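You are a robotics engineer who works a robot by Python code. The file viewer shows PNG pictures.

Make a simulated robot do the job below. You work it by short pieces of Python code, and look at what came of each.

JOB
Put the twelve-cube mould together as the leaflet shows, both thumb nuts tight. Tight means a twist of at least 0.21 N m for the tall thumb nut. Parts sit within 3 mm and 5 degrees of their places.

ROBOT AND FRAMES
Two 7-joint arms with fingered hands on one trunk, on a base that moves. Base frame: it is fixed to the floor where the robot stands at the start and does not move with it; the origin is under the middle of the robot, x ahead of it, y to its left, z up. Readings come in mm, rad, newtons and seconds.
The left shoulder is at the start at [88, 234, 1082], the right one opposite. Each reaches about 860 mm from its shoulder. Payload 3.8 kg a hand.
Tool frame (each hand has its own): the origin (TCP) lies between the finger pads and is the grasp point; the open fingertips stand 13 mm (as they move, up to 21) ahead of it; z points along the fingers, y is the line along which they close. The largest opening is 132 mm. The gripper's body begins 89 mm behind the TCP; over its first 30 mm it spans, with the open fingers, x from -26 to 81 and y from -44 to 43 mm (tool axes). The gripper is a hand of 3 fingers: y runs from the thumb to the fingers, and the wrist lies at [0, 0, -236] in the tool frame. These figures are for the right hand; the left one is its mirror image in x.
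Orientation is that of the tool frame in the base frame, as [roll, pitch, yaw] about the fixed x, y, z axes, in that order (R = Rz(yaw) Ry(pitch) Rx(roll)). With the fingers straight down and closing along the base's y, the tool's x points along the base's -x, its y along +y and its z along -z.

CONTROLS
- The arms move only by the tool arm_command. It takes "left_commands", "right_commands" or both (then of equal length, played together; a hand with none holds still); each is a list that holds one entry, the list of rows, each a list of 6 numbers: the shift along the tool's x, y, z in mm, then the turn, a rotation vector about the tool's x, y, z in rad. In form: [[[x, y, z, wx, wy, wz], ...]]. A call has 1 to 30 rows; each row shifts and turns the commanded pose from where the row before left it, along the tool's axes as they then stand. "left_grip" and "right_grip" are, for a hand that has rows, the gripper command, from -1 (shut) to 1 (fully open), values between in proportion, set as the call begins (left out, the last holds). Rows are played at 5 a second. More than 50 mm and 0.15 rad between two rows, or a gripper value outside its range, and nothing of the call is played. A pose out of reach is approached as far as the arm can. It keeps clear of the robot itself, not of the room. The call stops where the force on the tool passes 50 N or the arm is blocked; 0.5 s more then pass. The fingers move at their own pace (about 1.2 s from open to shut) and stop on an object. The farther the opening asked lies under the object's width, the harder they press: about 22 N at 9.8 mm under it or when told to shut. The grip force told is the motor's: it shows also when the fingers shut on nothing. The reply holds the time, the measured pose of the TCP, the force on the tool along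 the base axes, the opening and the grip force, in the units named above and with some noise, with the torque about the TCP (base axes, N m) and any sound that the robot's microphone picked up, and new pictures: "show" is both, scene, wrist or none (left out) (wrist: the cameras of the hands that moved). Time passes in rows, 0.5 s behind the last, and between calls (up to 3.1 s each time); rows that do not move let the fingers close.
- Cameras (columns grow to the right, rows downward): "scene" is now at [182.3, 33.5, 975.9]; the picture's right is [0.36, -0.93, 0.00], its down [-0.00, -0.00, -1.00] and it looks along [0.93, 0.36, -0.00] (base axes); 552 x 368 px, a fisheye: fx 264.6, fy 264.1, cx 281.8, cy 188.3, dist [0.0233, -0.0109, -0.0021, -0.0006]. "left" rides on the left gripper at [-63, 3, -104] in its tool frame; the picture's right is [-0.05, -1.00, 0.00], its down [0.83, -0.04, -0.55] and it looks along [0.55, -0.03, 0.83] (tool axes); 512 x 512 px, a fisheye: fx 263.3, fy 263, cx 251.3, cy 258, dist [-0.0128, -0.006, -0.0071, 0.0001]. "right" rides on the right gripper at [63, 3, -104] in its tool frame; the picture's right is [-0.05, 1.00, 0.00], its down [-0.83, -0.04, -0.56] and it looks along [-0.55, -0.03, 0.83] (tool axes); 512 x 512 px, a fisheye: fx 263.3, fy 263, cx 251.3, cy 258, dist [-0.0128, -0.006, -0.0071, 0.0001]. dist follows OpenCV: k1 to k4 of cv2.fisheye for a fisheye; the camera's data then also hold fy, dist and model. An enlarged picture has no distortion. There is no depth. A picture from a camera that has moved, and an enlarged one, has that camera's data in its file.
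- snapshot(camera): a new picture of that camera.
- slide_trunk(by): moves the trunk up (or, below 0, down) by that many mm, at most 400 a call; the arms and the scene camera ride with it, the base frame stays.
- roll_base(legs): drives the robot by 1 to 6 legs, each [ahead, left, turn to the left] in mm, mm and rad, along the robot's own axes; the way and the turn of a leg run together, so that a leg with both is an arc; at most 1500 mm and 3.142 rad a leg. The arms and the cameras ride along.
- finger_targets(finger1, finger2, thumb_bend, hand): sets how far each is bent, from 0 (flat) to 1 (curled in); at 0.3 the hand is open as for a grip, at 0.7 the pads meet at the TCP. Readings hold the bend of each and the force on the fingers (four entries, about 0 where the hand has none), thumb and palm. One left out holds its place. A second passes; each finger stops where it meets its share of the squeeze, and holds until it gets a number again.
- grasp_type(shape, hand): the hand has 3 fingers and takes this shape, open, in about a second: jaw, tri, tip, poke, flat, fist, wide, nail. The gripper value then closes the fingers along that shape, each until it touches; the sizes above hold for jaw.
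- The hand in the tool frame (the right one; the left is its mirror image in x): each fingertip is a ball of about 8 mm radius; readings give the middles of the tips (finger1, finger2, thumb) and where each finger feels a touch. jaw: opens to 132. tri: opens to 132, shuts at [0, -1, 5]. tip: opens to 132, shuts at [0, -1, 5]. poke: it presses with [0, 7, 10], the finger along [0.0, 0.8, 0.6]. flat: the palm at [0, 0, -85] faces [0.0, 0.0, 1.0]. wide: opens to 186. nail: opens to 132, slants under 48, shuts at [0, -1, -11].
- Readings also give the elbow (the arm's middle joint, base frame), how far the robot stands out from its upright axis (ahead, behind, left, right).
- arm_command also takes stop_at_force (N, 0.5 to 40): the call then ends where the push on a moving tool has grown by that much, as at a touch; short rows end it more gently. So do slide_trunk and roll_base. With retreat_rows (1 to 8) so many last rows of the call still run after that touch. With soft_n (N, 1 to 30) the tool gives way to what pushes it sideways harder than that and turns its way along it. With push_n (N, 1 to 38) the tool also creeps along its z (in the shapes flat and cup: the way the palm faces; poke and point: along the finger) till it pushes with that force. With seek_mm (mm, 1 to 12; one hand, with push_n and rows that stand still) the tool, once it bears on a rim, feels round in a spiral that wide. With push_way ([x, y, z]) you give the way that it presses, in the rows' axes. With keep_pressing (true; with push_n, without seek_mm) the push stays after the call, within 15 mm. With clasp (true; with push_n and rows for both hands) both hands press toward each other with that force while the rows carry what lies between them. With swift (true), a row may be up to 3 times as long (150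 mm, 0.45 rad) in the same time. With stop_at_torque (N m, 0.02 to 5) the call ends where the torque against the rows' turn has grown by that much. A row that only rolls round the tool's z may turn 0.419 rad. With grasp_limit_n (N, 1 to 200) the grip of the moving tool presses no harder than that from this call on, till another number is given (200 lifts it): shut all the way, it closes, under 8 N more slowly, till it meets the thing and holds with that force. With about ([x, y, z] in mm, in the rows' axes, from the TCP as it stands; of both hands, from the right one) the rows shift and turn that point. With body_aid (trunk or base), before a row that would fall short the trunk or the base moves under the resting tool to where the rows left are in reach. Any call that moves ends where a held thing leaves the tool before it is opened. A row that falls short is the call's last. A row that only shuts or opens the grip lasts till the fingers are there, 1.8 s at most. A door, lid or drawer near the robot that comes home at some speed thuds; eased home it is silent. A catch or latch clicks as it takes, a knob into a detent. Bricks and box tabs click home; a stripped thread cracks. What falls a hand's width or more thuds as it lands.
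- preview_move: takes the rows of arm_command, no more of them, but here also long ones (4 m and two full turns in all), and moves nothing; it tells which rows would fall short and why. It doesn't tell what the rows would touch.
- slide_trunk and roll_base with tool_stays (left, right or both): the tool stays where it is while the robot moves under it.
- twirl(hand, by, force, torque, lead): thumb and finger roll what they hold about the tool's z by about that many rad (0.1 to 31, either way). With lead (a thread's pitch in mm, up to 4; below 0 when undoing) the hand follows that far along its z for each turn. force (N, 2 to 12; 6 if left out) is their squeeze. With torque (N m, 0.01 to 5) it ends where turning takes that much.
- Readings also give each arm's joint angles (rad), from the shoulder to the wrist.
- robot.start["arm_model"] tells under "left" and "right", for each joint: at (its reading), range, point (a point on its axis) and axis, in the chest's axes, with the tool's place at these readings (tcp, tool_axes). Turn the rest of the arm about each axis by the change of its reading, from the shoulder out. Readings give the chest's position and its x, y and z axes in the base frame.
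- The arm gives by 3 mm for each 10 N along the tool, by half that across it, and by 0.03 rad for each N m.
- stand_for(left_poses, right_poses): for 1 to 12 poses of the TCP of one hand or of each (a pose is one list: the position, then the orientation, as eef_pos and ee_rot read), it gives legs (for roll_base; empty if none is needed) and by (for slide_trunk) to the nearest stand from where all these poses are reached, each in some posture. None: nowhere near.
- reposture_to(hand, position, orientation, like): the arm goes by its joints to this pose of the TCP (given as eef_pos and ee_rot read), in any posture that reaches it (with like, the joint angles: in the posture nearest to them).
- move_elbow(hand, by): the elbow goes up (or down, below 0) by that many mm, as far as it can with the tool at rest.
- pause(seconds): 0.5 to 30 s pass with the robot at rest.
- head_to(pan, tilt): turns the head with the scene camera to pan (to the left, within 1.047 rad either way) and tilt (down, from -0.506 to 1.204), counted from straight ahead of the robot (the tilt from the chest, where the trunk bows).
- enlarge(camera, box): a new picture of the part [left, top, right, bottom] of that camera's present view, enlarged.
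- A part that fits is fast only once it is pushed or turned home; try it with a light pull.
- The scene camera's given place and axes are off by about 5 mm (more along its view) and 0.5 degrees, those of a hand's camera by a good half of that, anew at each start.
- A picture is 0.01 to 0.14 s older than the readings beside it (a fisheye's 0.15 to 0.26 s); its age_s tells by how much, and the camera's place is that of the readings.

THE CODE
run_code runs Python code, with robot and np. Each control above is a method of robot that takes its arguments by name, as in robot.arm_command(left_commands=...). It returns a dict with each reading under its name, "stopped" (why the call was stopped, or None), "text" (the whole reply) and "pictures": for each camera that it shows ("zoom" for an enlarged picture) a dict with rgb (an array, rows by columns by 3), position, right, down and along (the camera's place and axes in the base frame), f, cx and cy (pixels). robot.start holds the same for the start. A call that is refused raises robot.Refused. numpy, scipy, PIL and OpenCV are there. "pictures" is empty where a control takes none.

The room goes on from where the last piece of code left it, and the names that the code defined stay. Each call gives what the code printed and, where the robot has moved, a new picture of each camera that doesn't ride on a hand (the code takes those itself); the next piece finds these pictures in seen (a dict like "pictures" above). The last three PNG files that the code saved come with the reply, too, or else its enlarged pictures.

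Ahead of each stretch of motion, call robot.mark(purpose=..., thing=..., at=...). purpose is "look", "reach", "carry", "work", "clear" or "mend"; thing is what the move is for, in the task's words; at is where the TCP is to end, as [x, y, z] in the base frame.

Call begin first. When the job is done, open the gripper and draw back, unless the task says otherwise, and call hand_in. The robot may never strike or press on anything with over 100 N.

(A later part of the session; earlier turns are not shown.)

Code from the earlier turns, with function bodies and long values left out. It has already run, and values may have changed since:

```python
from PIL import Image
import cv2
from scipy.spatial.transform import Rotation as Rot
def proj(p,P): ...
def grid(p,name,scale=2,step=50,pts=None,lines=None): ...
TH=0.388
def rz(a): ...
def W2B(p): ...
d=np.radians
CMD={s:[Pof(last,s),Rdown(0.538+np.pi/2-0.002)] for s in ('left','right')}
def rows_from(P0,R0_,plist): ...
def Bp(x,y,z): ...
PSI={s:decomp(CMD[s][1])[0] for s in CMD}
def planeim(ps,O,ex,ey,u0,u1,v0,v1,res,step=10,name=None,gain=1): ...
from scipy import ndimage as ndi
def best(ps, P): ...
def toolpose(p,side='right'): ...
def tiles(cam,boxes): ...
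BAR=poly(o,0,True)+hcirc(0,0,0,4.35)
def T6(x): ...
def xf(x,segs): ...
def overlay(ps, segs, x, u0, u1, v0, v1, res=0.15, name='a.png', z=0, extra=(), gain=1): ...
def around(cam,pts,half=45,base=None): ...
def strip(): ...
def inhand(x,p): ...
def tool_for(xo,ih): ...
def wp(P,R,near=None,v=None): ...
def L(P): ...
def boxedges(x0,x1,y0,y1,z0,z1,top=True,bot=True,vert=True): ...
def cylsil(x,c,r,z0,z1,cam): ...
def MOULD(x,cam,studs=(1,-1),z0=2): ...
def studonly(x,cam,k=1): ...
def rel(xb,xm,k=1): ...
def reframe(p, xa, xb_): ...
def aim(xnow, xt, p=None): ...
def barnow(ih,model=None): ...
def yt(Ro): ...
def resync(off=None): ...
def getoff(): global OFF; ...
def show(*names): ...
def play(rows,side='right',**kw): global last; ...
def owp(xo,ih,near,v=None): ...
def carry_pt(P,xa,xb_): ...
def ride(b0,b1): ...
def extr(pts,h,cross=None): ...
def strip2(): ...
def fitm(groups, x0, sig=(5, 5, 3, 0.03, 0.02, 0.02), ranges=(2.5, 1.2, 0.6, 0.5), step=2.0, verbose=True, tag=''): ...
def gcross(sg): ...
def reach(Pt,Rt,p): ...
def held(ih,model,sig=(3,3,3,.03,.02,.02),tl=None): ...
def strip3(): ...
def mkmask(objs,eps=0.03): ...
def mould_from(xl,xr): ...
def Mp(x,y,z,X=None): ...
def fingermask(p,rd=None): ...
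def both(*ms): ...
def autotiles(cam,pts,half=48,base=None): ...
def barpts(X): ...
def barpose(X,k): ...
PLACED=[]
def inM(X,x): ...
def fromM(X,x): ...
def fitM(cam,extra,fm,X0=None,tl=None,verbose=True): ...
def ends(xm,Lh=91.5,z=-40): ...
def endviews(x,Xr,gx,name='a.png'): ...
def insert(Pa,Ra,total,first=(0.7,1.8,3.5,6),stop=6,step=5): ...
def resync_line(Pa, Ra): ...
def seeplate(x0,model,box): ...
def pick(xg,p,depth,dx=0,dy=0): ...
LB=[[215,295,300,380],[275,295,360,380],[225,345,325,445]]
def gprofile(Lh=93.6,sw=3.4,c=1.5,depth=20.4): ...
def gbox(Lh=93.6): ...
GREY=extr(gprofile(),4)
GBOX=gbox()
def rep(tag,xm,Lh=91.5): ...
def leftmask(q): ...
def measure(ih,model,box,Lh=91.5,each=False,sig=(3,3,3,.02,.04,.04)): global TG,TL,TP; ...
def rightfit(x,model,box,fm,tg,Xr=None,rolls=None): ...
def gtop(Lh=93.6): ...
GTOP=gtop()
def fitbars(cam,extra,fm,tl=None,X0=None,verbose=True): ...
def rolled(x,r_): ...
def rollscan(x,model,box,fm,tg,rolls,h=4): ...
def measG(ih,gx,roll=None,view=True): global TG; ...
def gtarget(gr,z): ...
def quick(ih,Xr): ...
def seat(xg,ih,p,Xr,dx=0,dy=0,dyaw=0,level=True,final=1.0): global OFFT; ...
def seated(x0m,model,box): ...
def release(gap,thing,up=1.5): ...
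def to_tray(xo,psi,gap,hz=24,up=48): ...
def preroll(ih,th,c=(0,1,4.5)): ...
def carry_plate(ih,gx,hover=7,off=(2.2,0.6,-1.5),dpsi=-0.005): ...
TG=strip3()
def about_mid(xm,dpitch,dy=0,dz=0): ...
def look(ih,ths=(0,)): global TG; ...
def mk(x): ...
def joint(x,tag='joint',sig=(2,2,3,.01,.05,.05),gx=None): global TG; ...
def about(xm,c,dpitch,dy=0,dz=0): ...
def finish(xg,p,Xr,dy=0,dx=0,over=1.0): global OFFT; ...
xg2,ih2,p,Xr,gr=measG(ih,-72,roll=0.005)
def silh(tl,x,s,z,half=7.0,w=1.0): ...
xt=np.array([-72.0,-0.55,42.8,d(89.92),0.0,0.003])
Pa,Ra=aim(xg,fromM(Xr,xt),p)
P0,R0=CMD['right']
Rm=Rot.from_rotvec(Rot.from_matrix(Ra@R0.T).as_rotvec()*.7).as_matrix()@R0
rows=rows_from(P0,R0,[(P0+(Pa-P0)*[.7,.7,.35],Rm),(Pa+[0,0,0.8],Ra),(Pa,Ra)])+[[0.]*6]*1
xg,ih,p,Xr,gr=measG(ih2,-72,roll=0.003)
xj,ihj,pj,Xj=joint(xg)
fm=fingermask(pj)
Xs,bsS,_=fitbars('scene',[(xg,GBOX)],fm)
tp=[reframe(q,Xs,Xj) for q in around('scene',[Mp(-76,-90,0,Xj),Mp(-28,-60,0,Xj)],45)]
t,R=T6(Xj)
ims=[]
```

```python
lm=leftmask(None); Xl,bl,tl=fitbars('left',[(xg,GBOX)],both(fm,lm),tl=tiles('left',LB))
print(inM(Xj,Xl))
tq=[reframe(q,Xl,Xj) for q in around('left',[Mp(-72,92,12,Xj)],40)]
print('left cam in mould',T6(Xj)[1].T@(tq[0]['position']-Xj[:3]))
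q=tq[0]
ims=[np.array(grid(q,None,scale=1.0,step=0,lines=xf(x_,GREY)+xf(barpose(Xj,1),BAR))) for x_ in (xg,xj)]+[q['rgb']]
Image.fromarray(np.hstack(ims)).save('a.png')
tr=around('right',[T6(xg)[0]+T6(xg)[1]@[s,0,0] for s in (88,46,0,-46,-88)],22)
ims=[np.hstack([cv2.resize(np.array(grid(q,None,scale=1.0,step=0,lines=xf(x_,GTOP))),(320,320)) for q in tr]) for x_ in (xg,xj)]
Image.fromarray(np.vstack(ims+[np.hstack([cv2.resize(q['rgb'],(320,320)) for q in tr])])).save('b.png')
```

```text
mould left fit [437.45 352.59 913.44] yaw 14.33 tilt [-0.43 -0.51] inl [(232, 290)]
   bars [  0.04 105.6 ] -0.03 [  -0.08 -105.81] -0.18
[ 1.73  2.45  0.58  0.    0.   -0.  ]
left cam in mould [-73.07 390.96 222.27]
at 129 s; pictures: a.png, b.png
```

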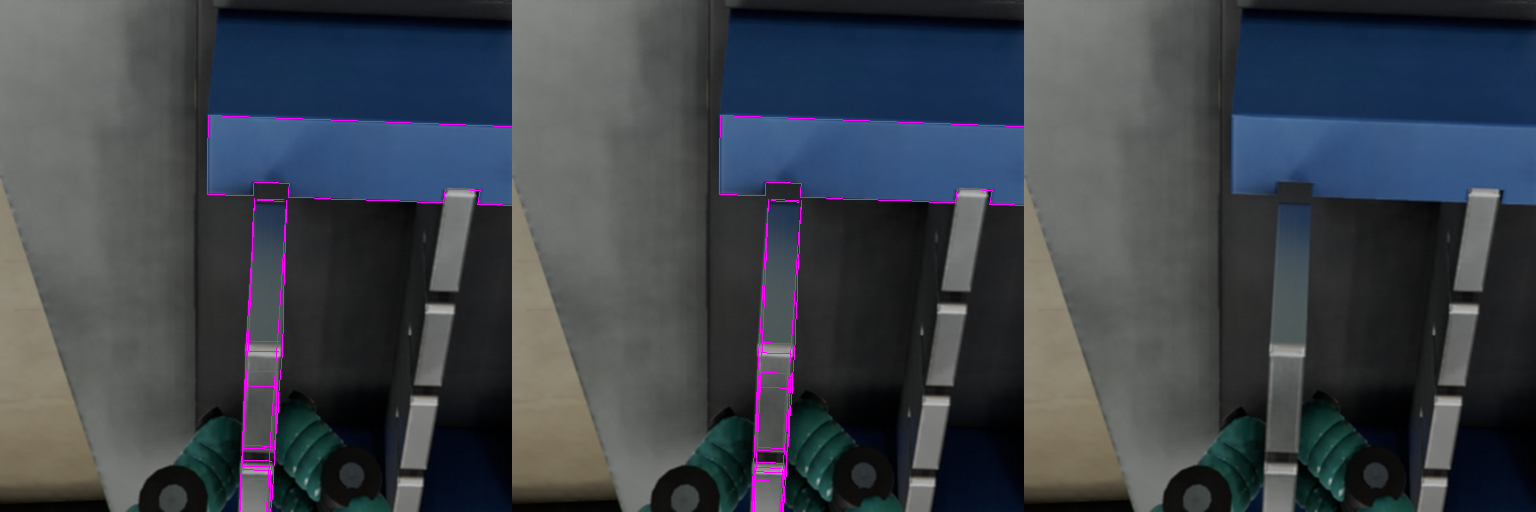

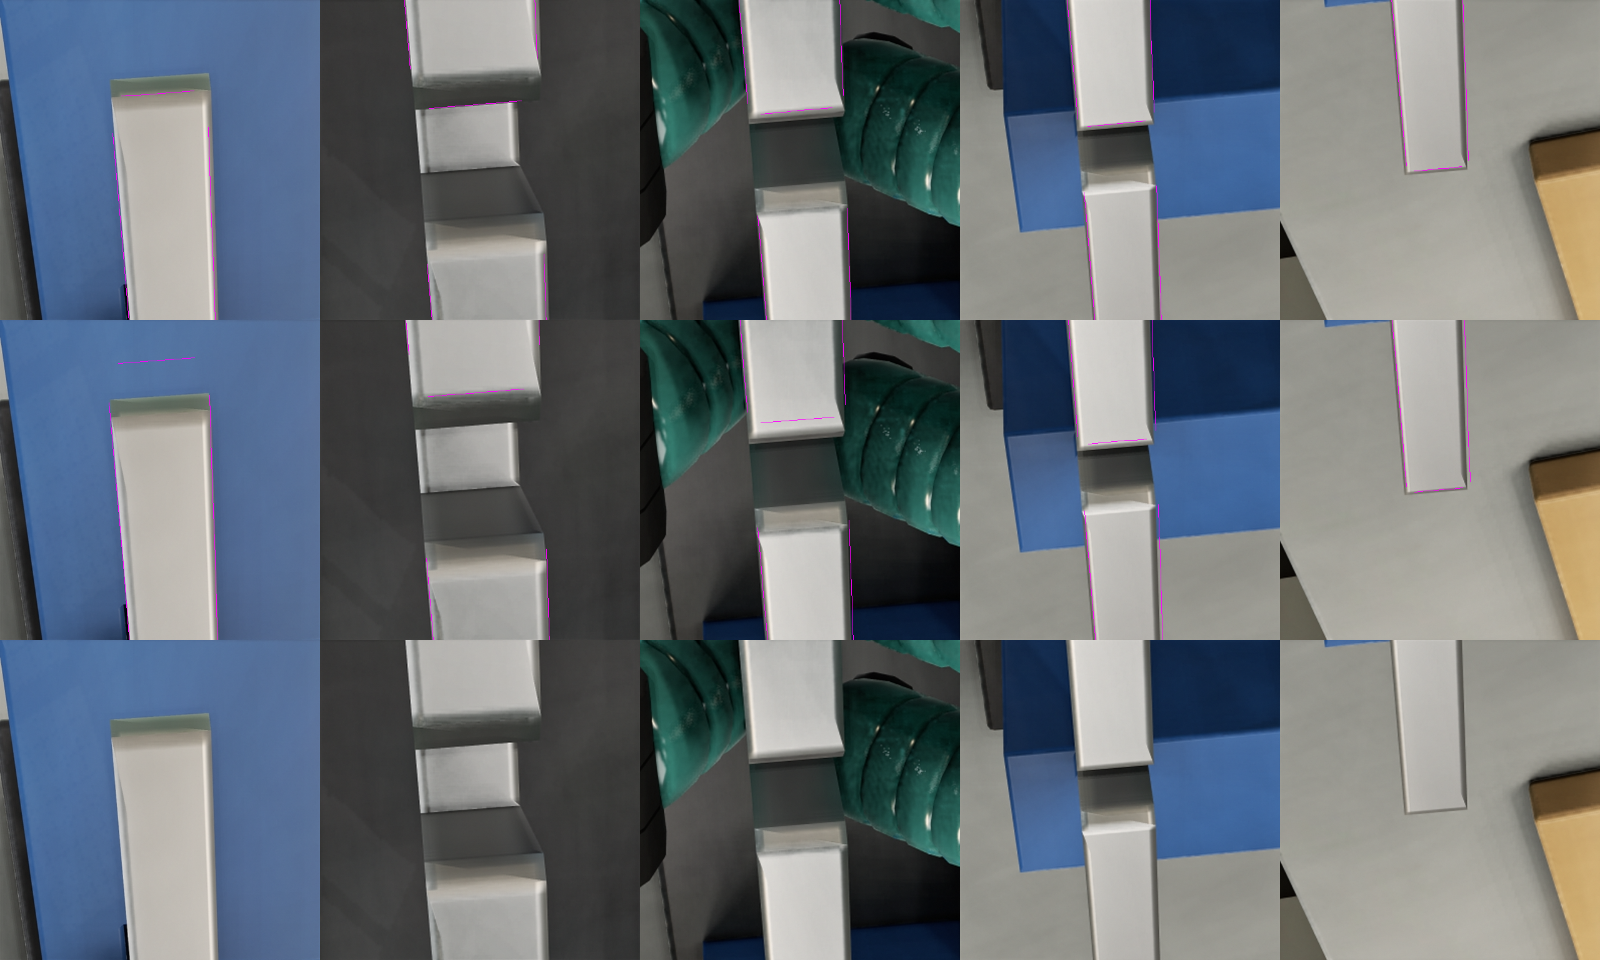

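```python
t,R=T6(Xj)
pts=[Mp(x,y,0,Xj) for x in (-24,24) for y in (-92,-46,0,46,92)]
trr=autotiles('right',pts,40); tss=[reframe(q,Xs,Xj) for q in autotiles('scene',pts,40)]
a=planeim(trr,Xj[:3],-R[:,1],-R[:,0],-102,102,-35,35,0.13,step=5,name='a.png')
b=planeim(tss,Xj[:3],-R[:,1],-R[:,0],-102,102,-80,35,0.13,step=5,name='b.png')
```

```text
at 129 s; pictures: a.png, b.png
```

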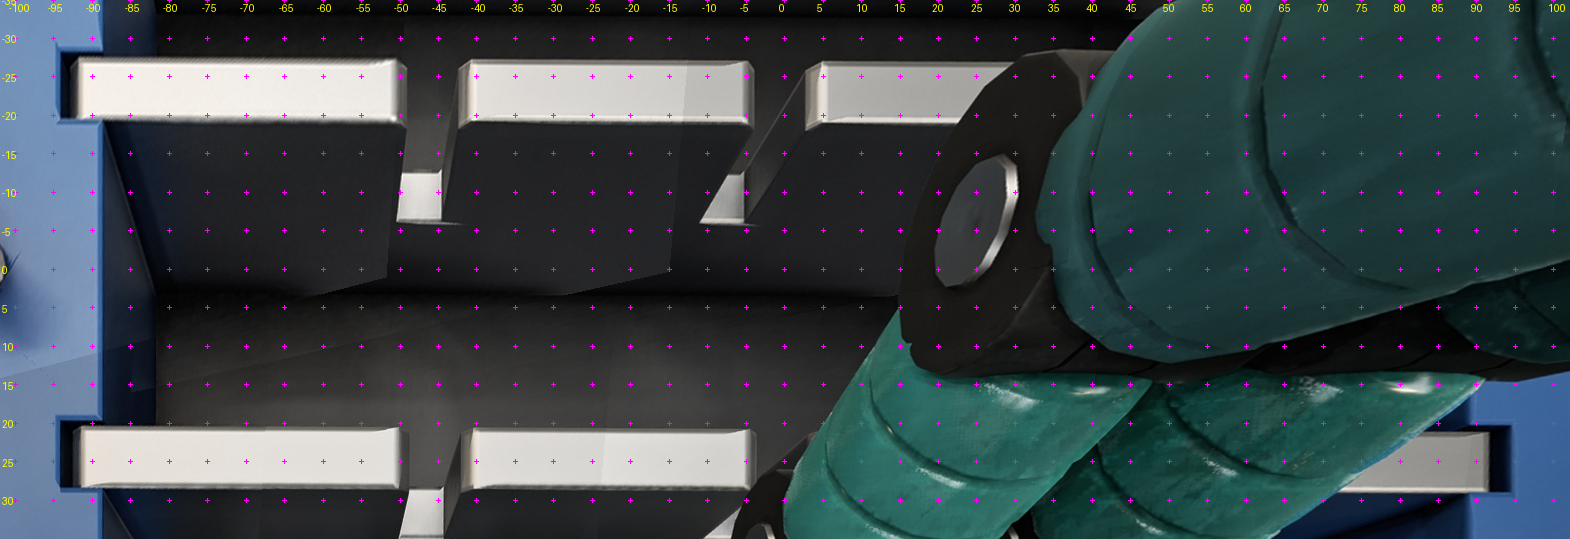

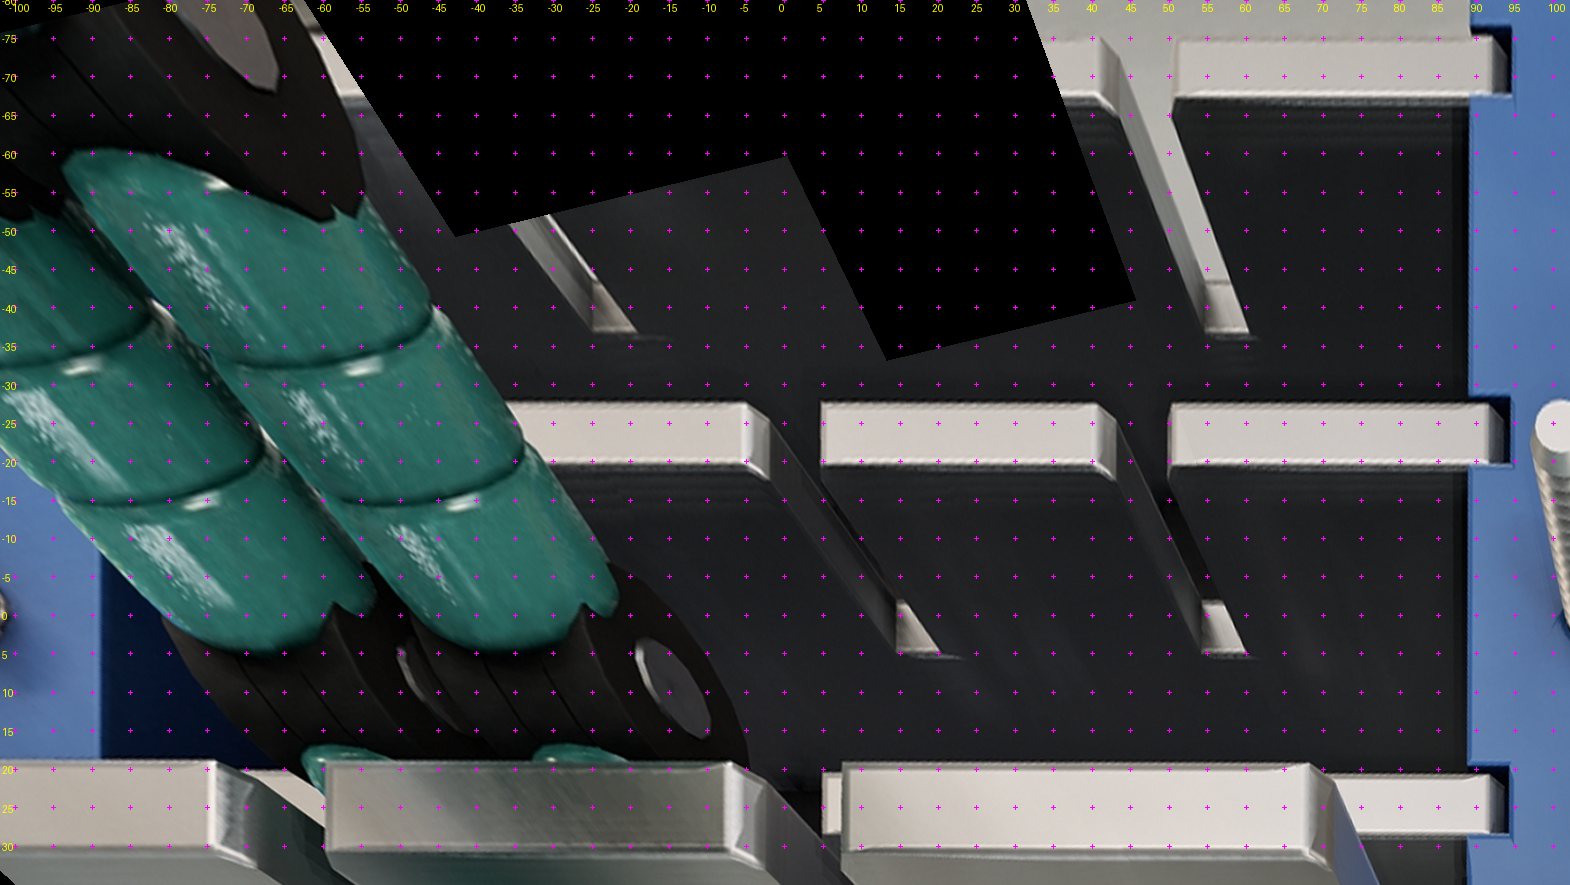

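```python
ok=seat(xg,ih,p,Xr,dx=0.4,dy=-1.6,dyaw=d(0.08),final=2.0); print(ok)
if ok: Xr=seated([-72,0,0,d(90),0,0],GTOP,GBOX)
```

```text
right t 130.5 stop None P [367.4 329.7 927.4] dP [ 1.84 -0.18 -1.6 ] psi 13.22 tilt [ 26.87 -48.73] F [0.4, 0.6, -5.4] T [0.0, -0.01, 0.0] gap 3.2 gf 22.0
   ff [10.1, 9.1, 0.0, 0.0, 19.1, 0.0] tips [[11.5, 9.4, 5.5], [-12.5, 9.1, 5.1], [0.2, -10.6, 3.9]] q [1.648, 0.302, -1.302, 1.751, 1.44, -1.567, 2.079] trunk [-477.0, 5.0]
   > right_touch: [[11.4, 4.2, 4.4], [-12.1, 4.1, 6.0], [-0.2, -4.8, 4.2]]
   > right joints allow a turn about the tool's z of: [0.873, -5.061]
   in-hand change [-0.06 -0.01 -0.02] pitch -2.0 mrad
right t 132.5 stop None P [367.3 330.  891.3] dP [ 1.74  0.12 -0.7 ] psi 13.22 tilt [ 27.33 -50.68] F [0.6, 0.2, -0.9] T [0.04, 0.0, -0.03] gap 3.2 gf 21.6
   ff [10.5, 10.1, 0.0, 0.1, 19.9, 0.0] tips [[11.5, 9.4, 5.5], [-12.5, 9.1, 5.1], [0.2, -10.6, 3.9]] q [1.6, 0.286, -1.365, 1.733, 1.379, -1.513, 2.073] trunk [-477.0, 5.0]
   > right_touch: [[11.0, 4.2, 5.2], [-11.4, 4.1, 4.4], [0.5, -3.9, 3.2]]
   > right joints allow a turn about the tool's z of: [1.047, -5.061]
True
   seated: [-71.73  -1.77  -1.09] yaw 89.85 tilt [-2.5  -6.79] ends [-71.21  89.63 -41.31] [-71.7  -93.37 -40.86]
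at 132 s; pictures: scene, a.png
```

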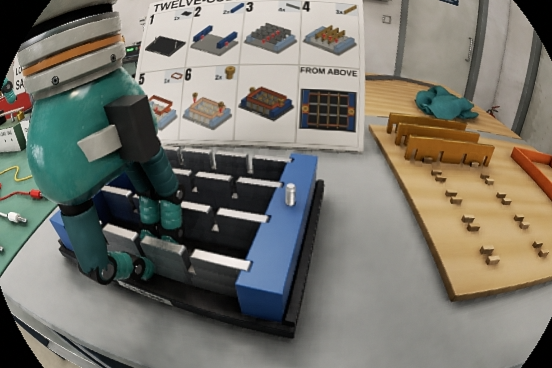

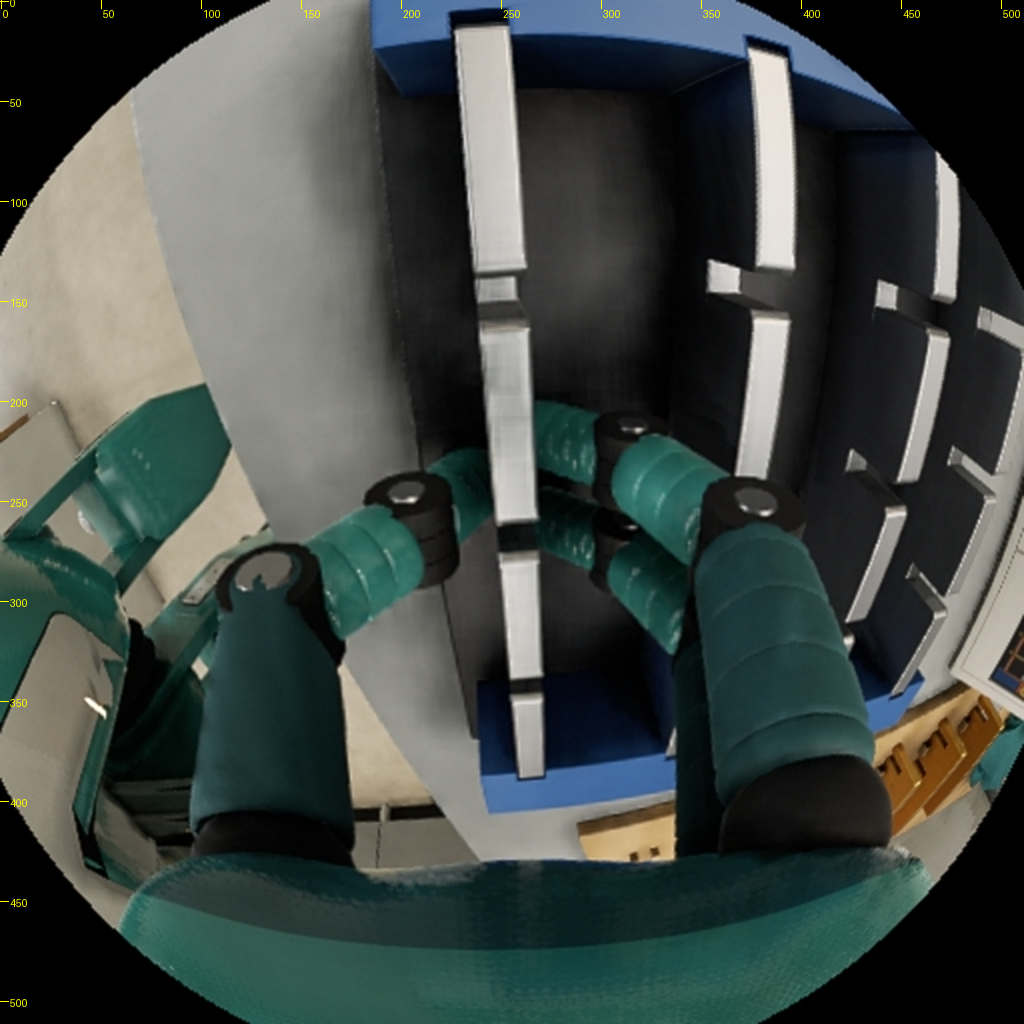

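```python
PLACED.append((np.array([-72.,0,0,d(90),0,0]),GBOX))
tb=tiles('scene',[[380,100,450,170],[435,105,505,175]])
Image.fromarray(np.hstack([cv2.resize(q['rgb'],None,fx=1.4,fy=1.4,interpolation=cv2.INTER_CUBIC) for q in tb])).save('a.png')
C=Bp(698,-197,890); ex=np.array([np.cos(TH+d(2)),np.sin(TH+d(2)),0]); ey=np.array([-ex[1],ex[0],0])
planeim(tb,C,-ey,[0,0,-1],-100,100,-40,35,0.13,step=5,name='b.png')
print(C, tb[0]['position'])
print(GBOX); print(np.array(GTOP).round(1).tolist())
```

```text
[720.65  81.72 890.  ] [ 303.65  173.67 1053.78]
[[-93.6, 93.6, -4, 4, -38.5, -20.4], [-93.6, -49.4, -4, 4, -21, -1.5], [-42.6, -3.4, -4, 4, -21, -1.5], [3.4, 42.6, -4, 4, -21, -1.5], [49.4, 93.6, -4, 4, -21, -1.5], [-92.1, -50.9, -4, 4, -21, 0], [-41.1, -4.9, -4, 4, -21, 0], [4.9, 41.1, -4, 4, -21, 0], [50.9, 92.1, -4, 4, -21, 0], [-92.1, 92.1, -4, 4, -40, -21]]
[[[-91.1, 4.0, -0.2], [-51.9, 4.0, -0.2]], [[-91.1, -4.0, -0.2], [-51.9, -4.0, -0.2]], [[-40.1, 4.0, -0.2], [-5.9, 4.0, -0.2]], [[-40.1, -4.0, -0.2], [-5.9, -4.0, -0.2]], [[5.9, 4.0, -0.2], [40.1, 4.0, -0.2]], [[5.9, -4.0, -0.2], [40.1, -4.0, -0.2]], [[51.9, 4.0, -0.2], [91.1, 4.0, -0.2]], [[51.9, -4.0, -0.2], [91.1, -4.0, -0.2]], [[93.6, -3.0, -1.6], [93.6, 3.0, -1.6]], [[49.4, -3.0, -1.5], [49.4, 3.0, -1.5]], [[-92.1, -3.0, -0.1], [-92.1, 3.0, -0.1]], [[-41.1, -3.0, -0.0], [-41.1, 3.0, -0.0]], [[4.9, -3.0, -0.0], [4.9, 3.0, -0.0]]]
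at 132 s; pictures: a.png, b.png
```

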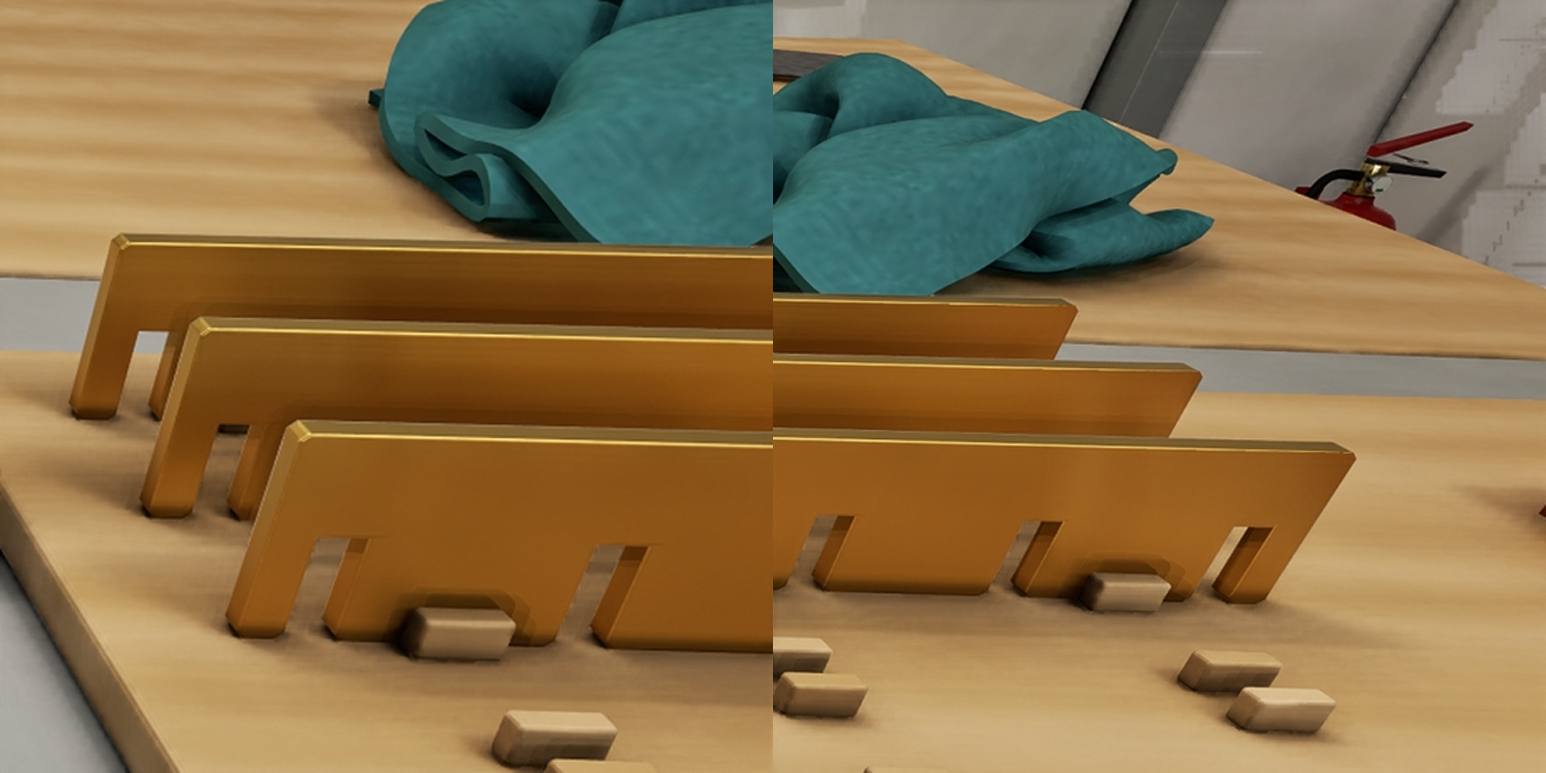

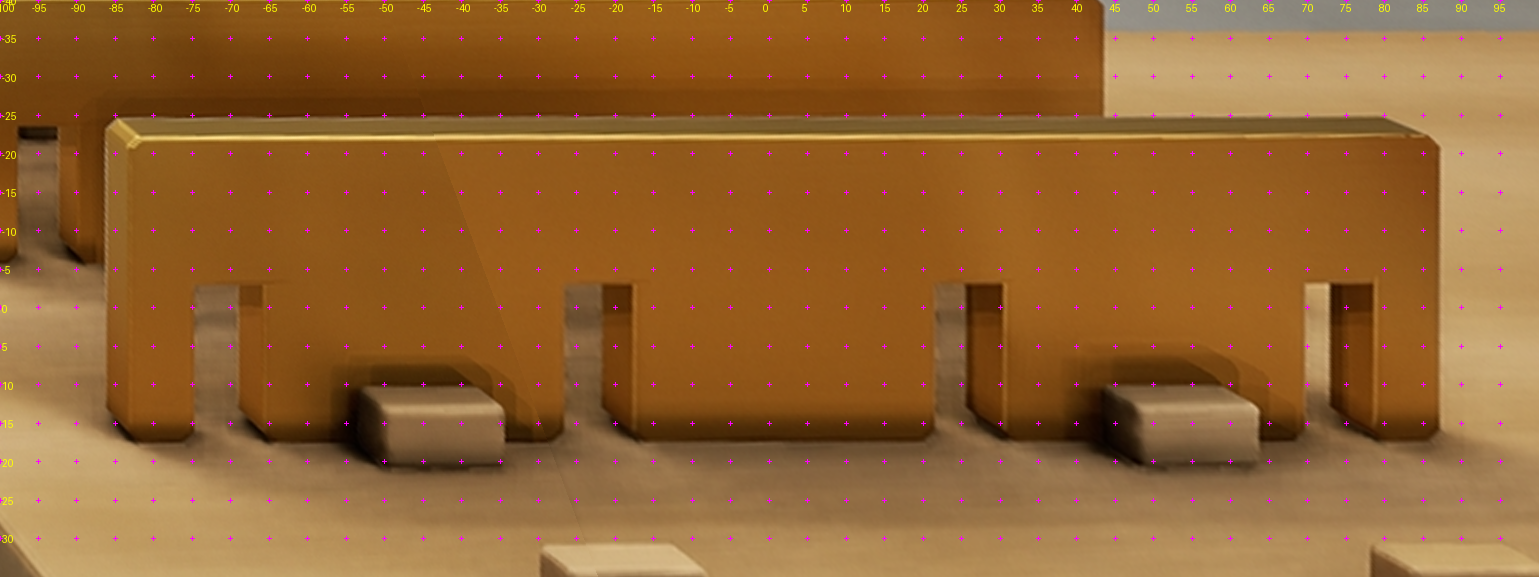

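```python
HB=39.6
pts=[(-83.5,0),(83.5,0),(85,-1.5),(85,-HB+1.5),(83.5,-HB)]
for c in (72,24,-24,-72): pts+=[(c+6,-HB),(c+4.5,-HB+1.5),(c+4.5,-19.1),(c-4.5,-19.1),(c-4.5,-HB+1.5),(c-6,-HB)]
pts+=[(-83.5,-HB),(-85,-HB+1.5),(-85,-1.5)]
BRS=extr(pts,3,cross=lambda x,z:False)
BRBOX=[[-85,85,-3,3,-19.1,-1.5],[-83.5,83.5,-3,3,-2,0]]+[[a,b,-3,3,-HB+1.5,-19] for a,b in ((-85,-76.5),(-67.5,-28.5),(-19.5,19.5),(28.5,67.5),(76.5,85))]+[[a+1.5,b-1.5,-3,3,-HB,-30] for a,b in ((-85,-76.5),(-67.5,-28.5),(-19.5,19.5),(28.5,67.5),(76.5,85))]
A_=lambda *a:np.array(a,float)
BRTOP=[(A_(-82.5,s,-.2),A_(82.5,s,-.2)) for s in (3,-3)]+[(A_(85,-2.2,-1.6),A_(85,2.2,-1.6)),(A_(-83.5,-2.2,-.1),A_(-83.5,2.2,-.1))]
XB=[]
for i,(bx,by) in enumerate([(701,-199),(751,-197),(801,-195)]):
    x0=np.r_[Bp(bx,by,910.1),TH+d(92),0,0]
    mk=mkmask([(x0,BRBOX)]+[(x,BRBOX) for x in XB])
    x=fitm([(tb,BRS,mk)],x0,sig=(6,6,.05,.03,.002,.002),ranges=(5,3,1.5,1),tag='brass %d'%i); XB.append(x); print('   bench',W2B(x[:3]))
Image.fromarray(np.hstack([np.array(grid(q,None,scale=1.4,step=0,lines=sum([xf(x,BRS) for x in XB],[]))) for q in tb])).save('a.png')
print(PSI,CMD['right'][0])
```

```text
brass 0 fit [729.07  80.62 910.18] yaw 113.14 tilt [-9.84 -0.55] inl [(266, 469)]
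   bench [ 705.38 -201.21  910.18]
brass 1 fit [776.28 102.43 910.12] yaw 114.78 tilt [-1.33 -0.43] inl [(124, 269)]
   bench [ 757.33 -198.88  910.12]
brass 2 fit [822.37 122.93 910.12] yaw 114.31 tilt [-1.08 -0.6 ] inl [(157, 271)]
   bench [ 807.75 -197.34  910.12]
{'left': np.float64(3.3955429050606463), 'right': np.float64(0.23140047736066235)} [365.56 329.88 892.  ]
at 132 s; pictures: a.png
```

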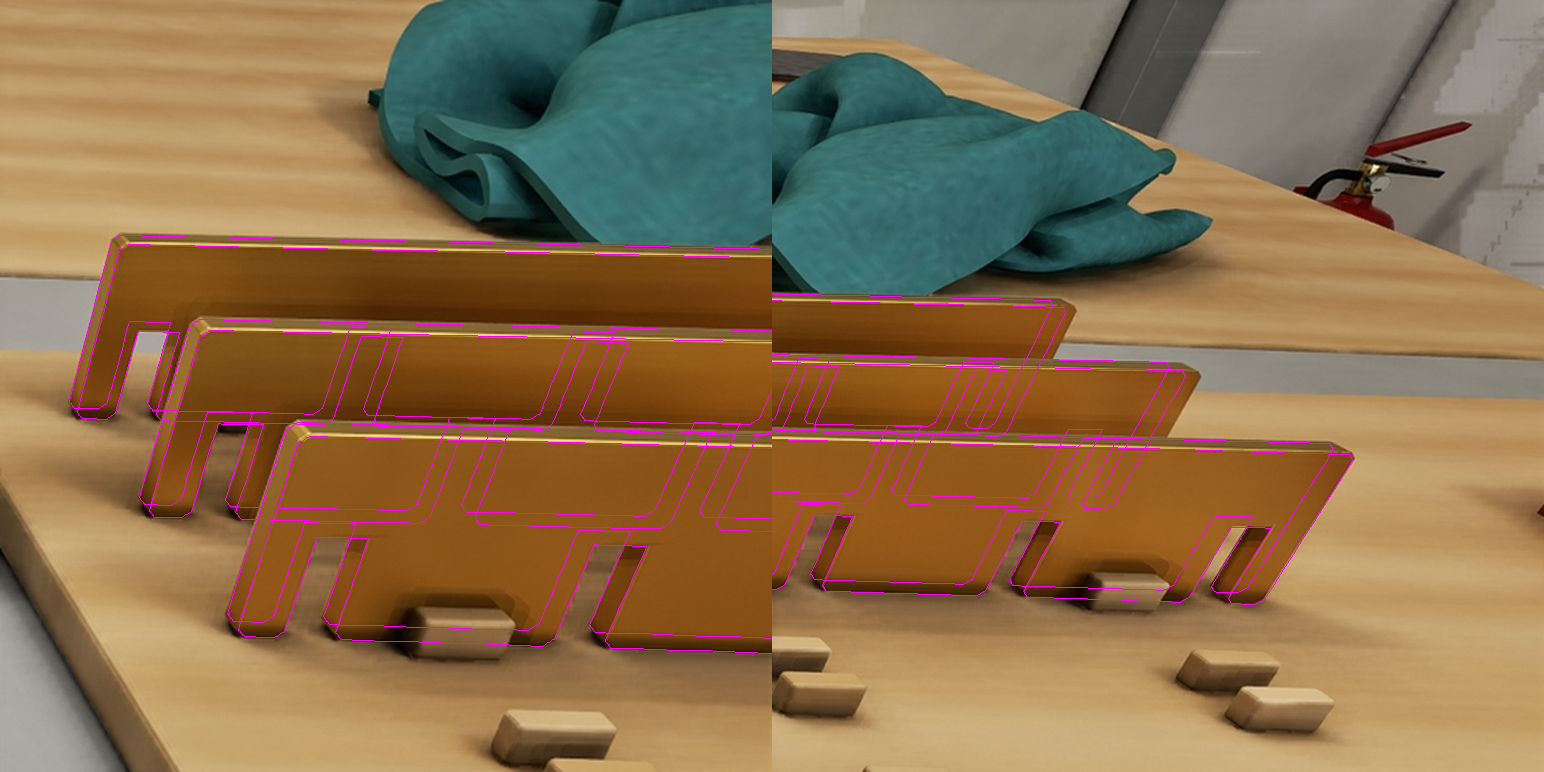

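```python
release(19,'fourth grey plate')
xb0=np.r_[Bp(701,-199.5,910.1),TH+d(92),0,0]
robot.mark(purpose='reach',thing='first brass plate',at=L(xb0[:3]-[0,0,2]))
r=to_tray(xb0,xb0[3]-d(90),19,hz=26)
xb,p=seeplate(xb0,BRTOP,BRBOX)
grid(p,'a.png',lines=xf(xb,BRS))
```

```text
right t 134.2 stop None P [366.5 328.6 889.9] dP [ 0.94 -1.28 -3.6 ] psi 13.28 tilt [ 29.09 -49.22] F [-1.0, -0.5, 0.0] T [0.04, -0.04, 0.02] gap 22.1 gf 0.1
   ff [1.1, 0.1, 0.0, 0.0, 0.0, 0.0] tips [[12.3, 16.7, 3.7], [-12.2, 17.4, 4.8], [0.2, -20.6, 4.1]] q [1.6, 0.284, -1.365, 1.735, 1.381, -1.515, 2.077] trunk [-477.0, 5.0]
   > right_touch: [[12.5, 46.7, -18.8], -, -]
   > right joints allow a turn about the tool's z of: [1.047, -5.061]
rows 20
right t 138.5 stop None P [725.5  78.9 933.7] dP [ 1.13 -1.64 -2.4 ] psi 24.36 tilt [1.42 8.98] F [-0.2, -0.4, 0.4] T [-0.02, 0.02, -0.03] gap 20.1 gf 0.1
   ff [0.1, 0.0, 0.0, 0.0, 0.0, 0.0] tips [[12.9, 17.6, 5.7], [-12.2, 17.4, 4.8], [0.2, -17.8, 3.9]] q [1.363, 1.143, -1.159, 1.515, 1.574, -1.52, 0.771] trunk [-477.0, 5.0]
   > right joints allow a turn about the tool's z of: [2.094, -3.665]
tray fit [724.75  80.82 906.75] yaw 114.84 tilt [-0.62 -0.31] inl [(138, 168)]
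   in hand [ 1.04 -0.77 26.34]
at 139 s; pictures: scene, a.png
```

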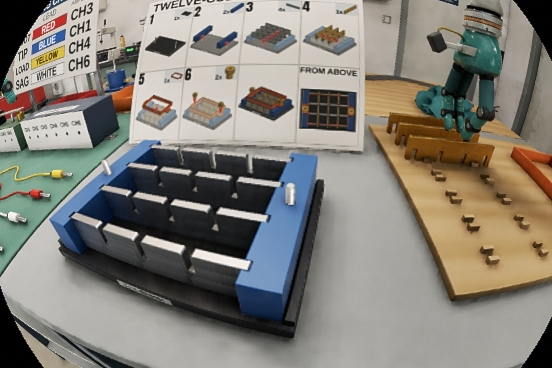

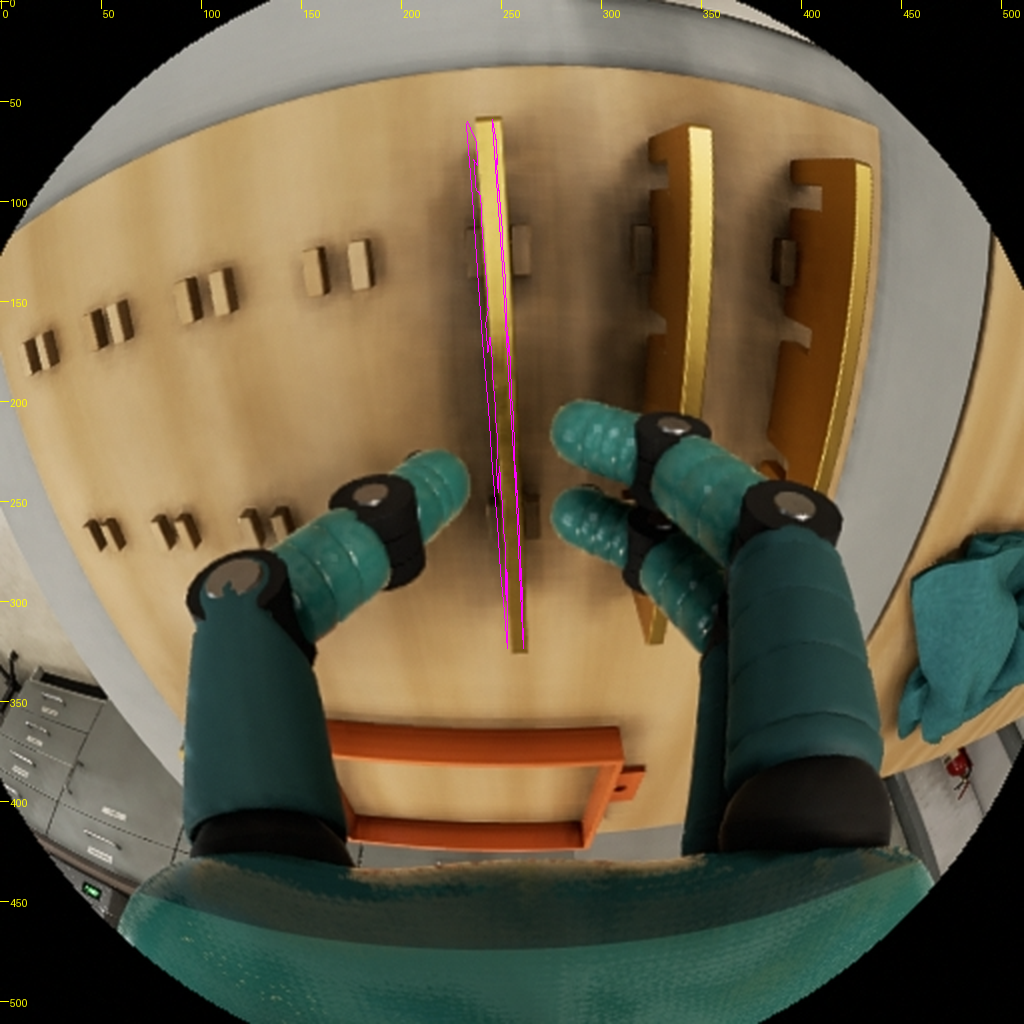

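```python
xb,p=seeplate(xb,BRTOP,BRBOX)
t,R=T6(xb)
tr=around('right',[t+R@[s,0,0] for s in (82,0,-82)],22)
Image.fromarray(np.vstack([np.hstack([np.array(grid(q,None,scale=1.0,step=0,lines=xf(xb,BRTOP))) for q in tr]),np.hstack([q['rgb'] for q in tr])])).save('a.png')
print(toolpose(p)[0],CMD['right'][0])
```

```text
tray fit [724.56  81.11 905.02] yaw 114.87 tilt [-1.38 -0.68] inl [(138, 168)]
   in hand [ 1.37 -0.81 28.08]
[726.14  80.15 933.08] [724.37  80.54 936.1 ]
at 139 s; pictures: a.png
```

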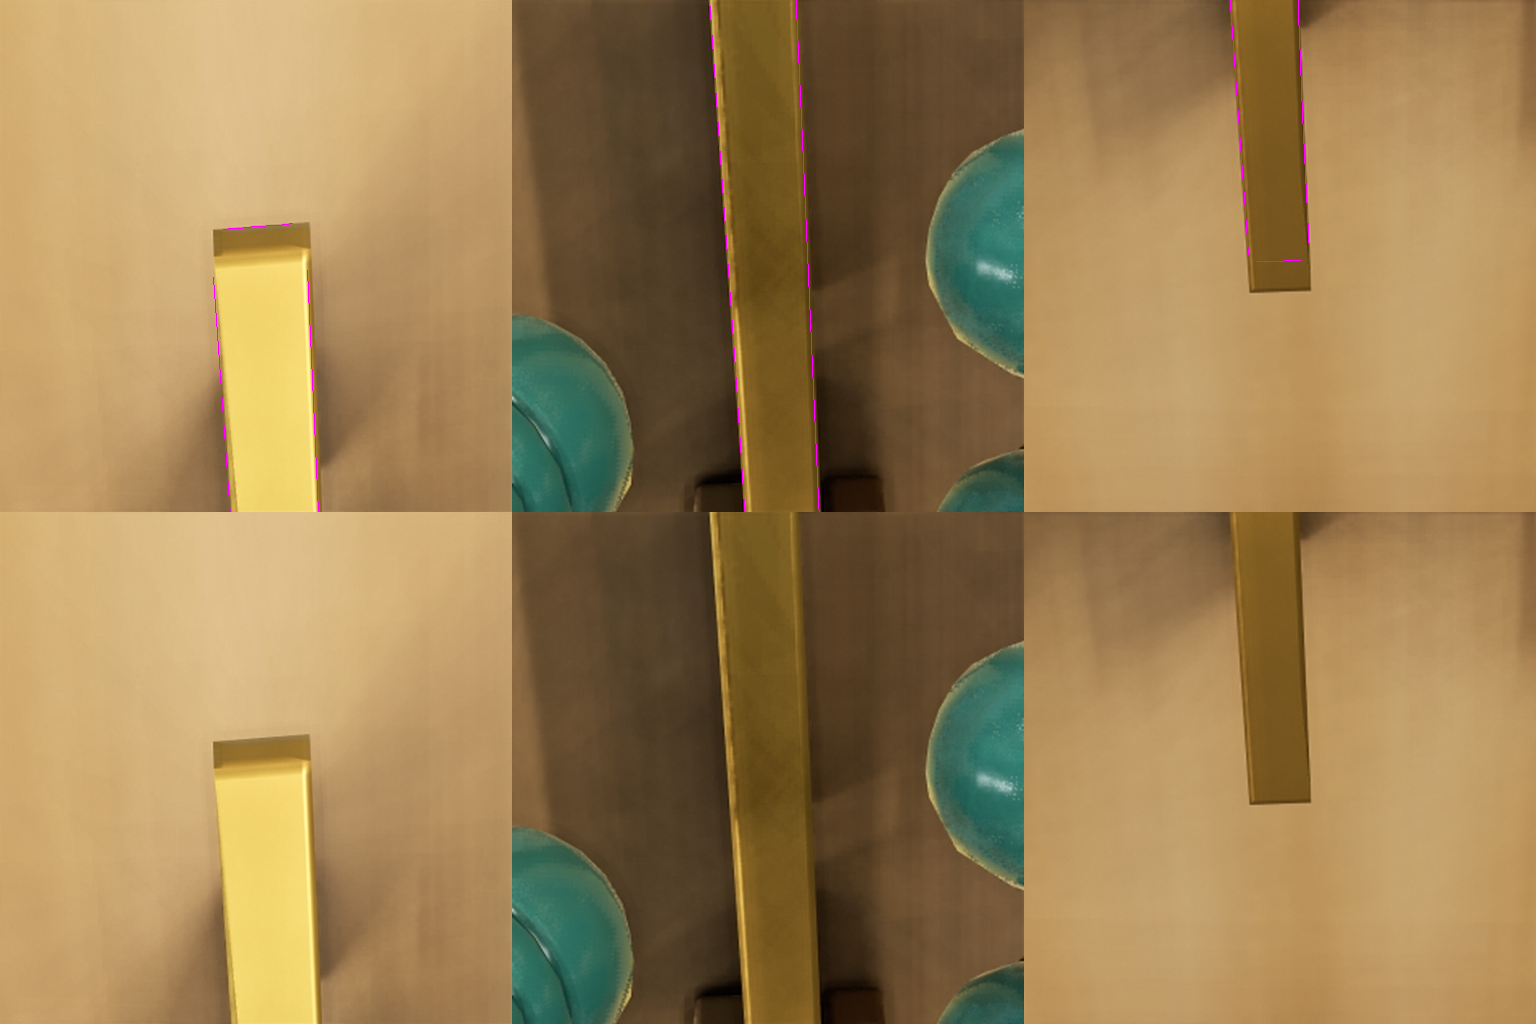

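```python
BRTOP=[(A_(-82.5,s,-.2),A_(82.5,s,-.2)) for s in (2.9,-2.9)]+[(A_(85,-2.2,-1.6),A_(85,2.2,-1.6)),(A_(-83.5,-2.2,-.1),A_(-83.5,2.2,-.1))]*8
x0=xb.copy(); x0[2]=908.5; x0[4:]=0
xb,p=seeplate(x0,BRTOP,BRBOX)
t,R=T6(xb)
tr=around('right',[t+R@[s,0,0] for s in (82,0,-82)],22)
Image.fromarray(np.hstack([np.array(grid(q,None,scale=1.0,step=0,lines=xf(xb,BRTOP))) for q in tr])).save('a.png')
# the neighbours give the height too
for i in (1,2):
    x1=np.r_[t+R@[0,-50*i,0],xb[3],0,0]
    tl=autotiles('right',[T6(x1)[0]+R@[s,0,-15] for s in (75,30,-30,-80)],40)
    XB[i]=fitm([(tl,BRS,both(mkmask([(x1,BRBOX),(xb,BRBOX)]+([(XB[1],BRBOX)] if i==2 else [])),fingermask(p)))],x1,sig=(3,3,2,.02,.004,.004),ranges=(3,2,1,.8),tag='brass %d'%i)
```

```text
tray fit [724.83  80.51 908.43] yaw 114.87 tilt [-0.01 -0.  ] inl [(32, 32)]
   in hand [ 0.73 -0.84 24.66]
brass 1 fit [770.34 101.47 908.28] yaw 114.82 tilt [ 3.4  -6.18] inl [(124, 205)]
brass 2 fit [815.64 122.5  908.33] yaw 114.78 tilt [-1.25  0.77] inl [(199, 241)]
at 139 s; pictures: a.png
```

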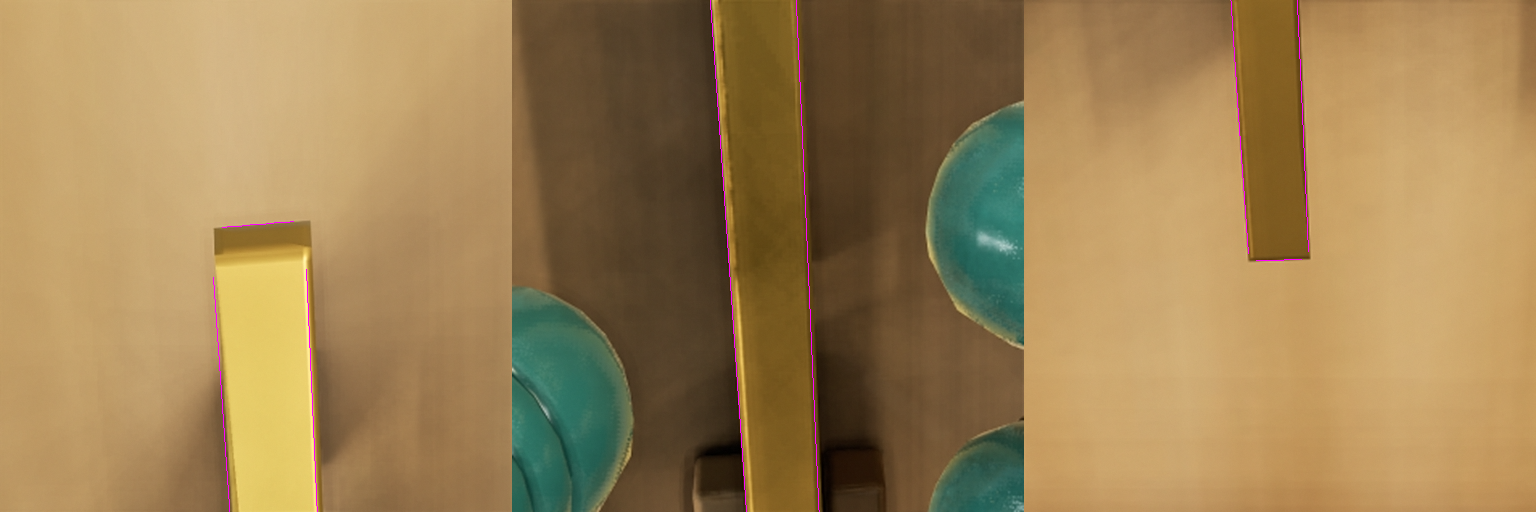

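```python
BRTOP=[(A_(-82.5,s,0),A_(82.5,s,0)) for s in (2.95,-2.95)]+[(A_(85,-2.2,-1.5),A_(85,2.2,-1.5)),(A_(-83.5,-2.2,0),A_(-83.5,2.2,0))]*8
xb,p=seeplate(xb,BRTOP,BRBOX)
Xs,bsS,_=fitbars('scene',[],None)
t,R=T6(Xs)
pts=[Mp(x,y,0,Xs) for x in (-72,-24,24,72) for y in (-92,-46,0,46,92)]
tss=autotiles('scene',pts,42)
ims=[planeim(tss,Mp(x,0,-.4,Xs),-R[:,1],-R[:,0],-102,102,-9,9,0.13,step=4,name='a.png') for x in (72,24,-24,-72)]
Xl,bl,tl=fitbars('left',[],leftmask(None),tl=tiles('left',LB)); t,R=T6(Xl)
tll=autotiles('left',[Mp(x,y,0,Xl) for x in (-72,-24,24,72) for y in (-92,-46,0,46,92)],40)
ims+=[planeim(tll,Mp(x,0,-.4,Xl),-R[:,1],-R[:,0],-102,102,-9,9,0.13,step=4,name='a.png') for x in (72,24,-24,-72)]
Image.fromarray(np.vstack([np.array(i) for i in ims])).save('a.png')
```

```text
tray fit [724.91  80.56 908.25] yaw 114.85 tilt [-0.88 -0.43] inl [(200, 228)]
   in hand [ 0.75 -0.74 24.84]
mould scene fit [436.09 349.07 915.53] yaw 14.46 tilt [3.39 0.53] inl [(274, 353)]
   bars [  0.25 105.84] -0.10 [  -0.08 -105.76] -0.20
mould left fit [437.24 352.7  913.47] yaw 14.29 tilt [-0.36 -0.87] inl [(279, 344)]
   bars [  0.09 105.66] -0.01 [  -0.03 -105.76] -0.20
at 139 s; pictures: a.png
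```

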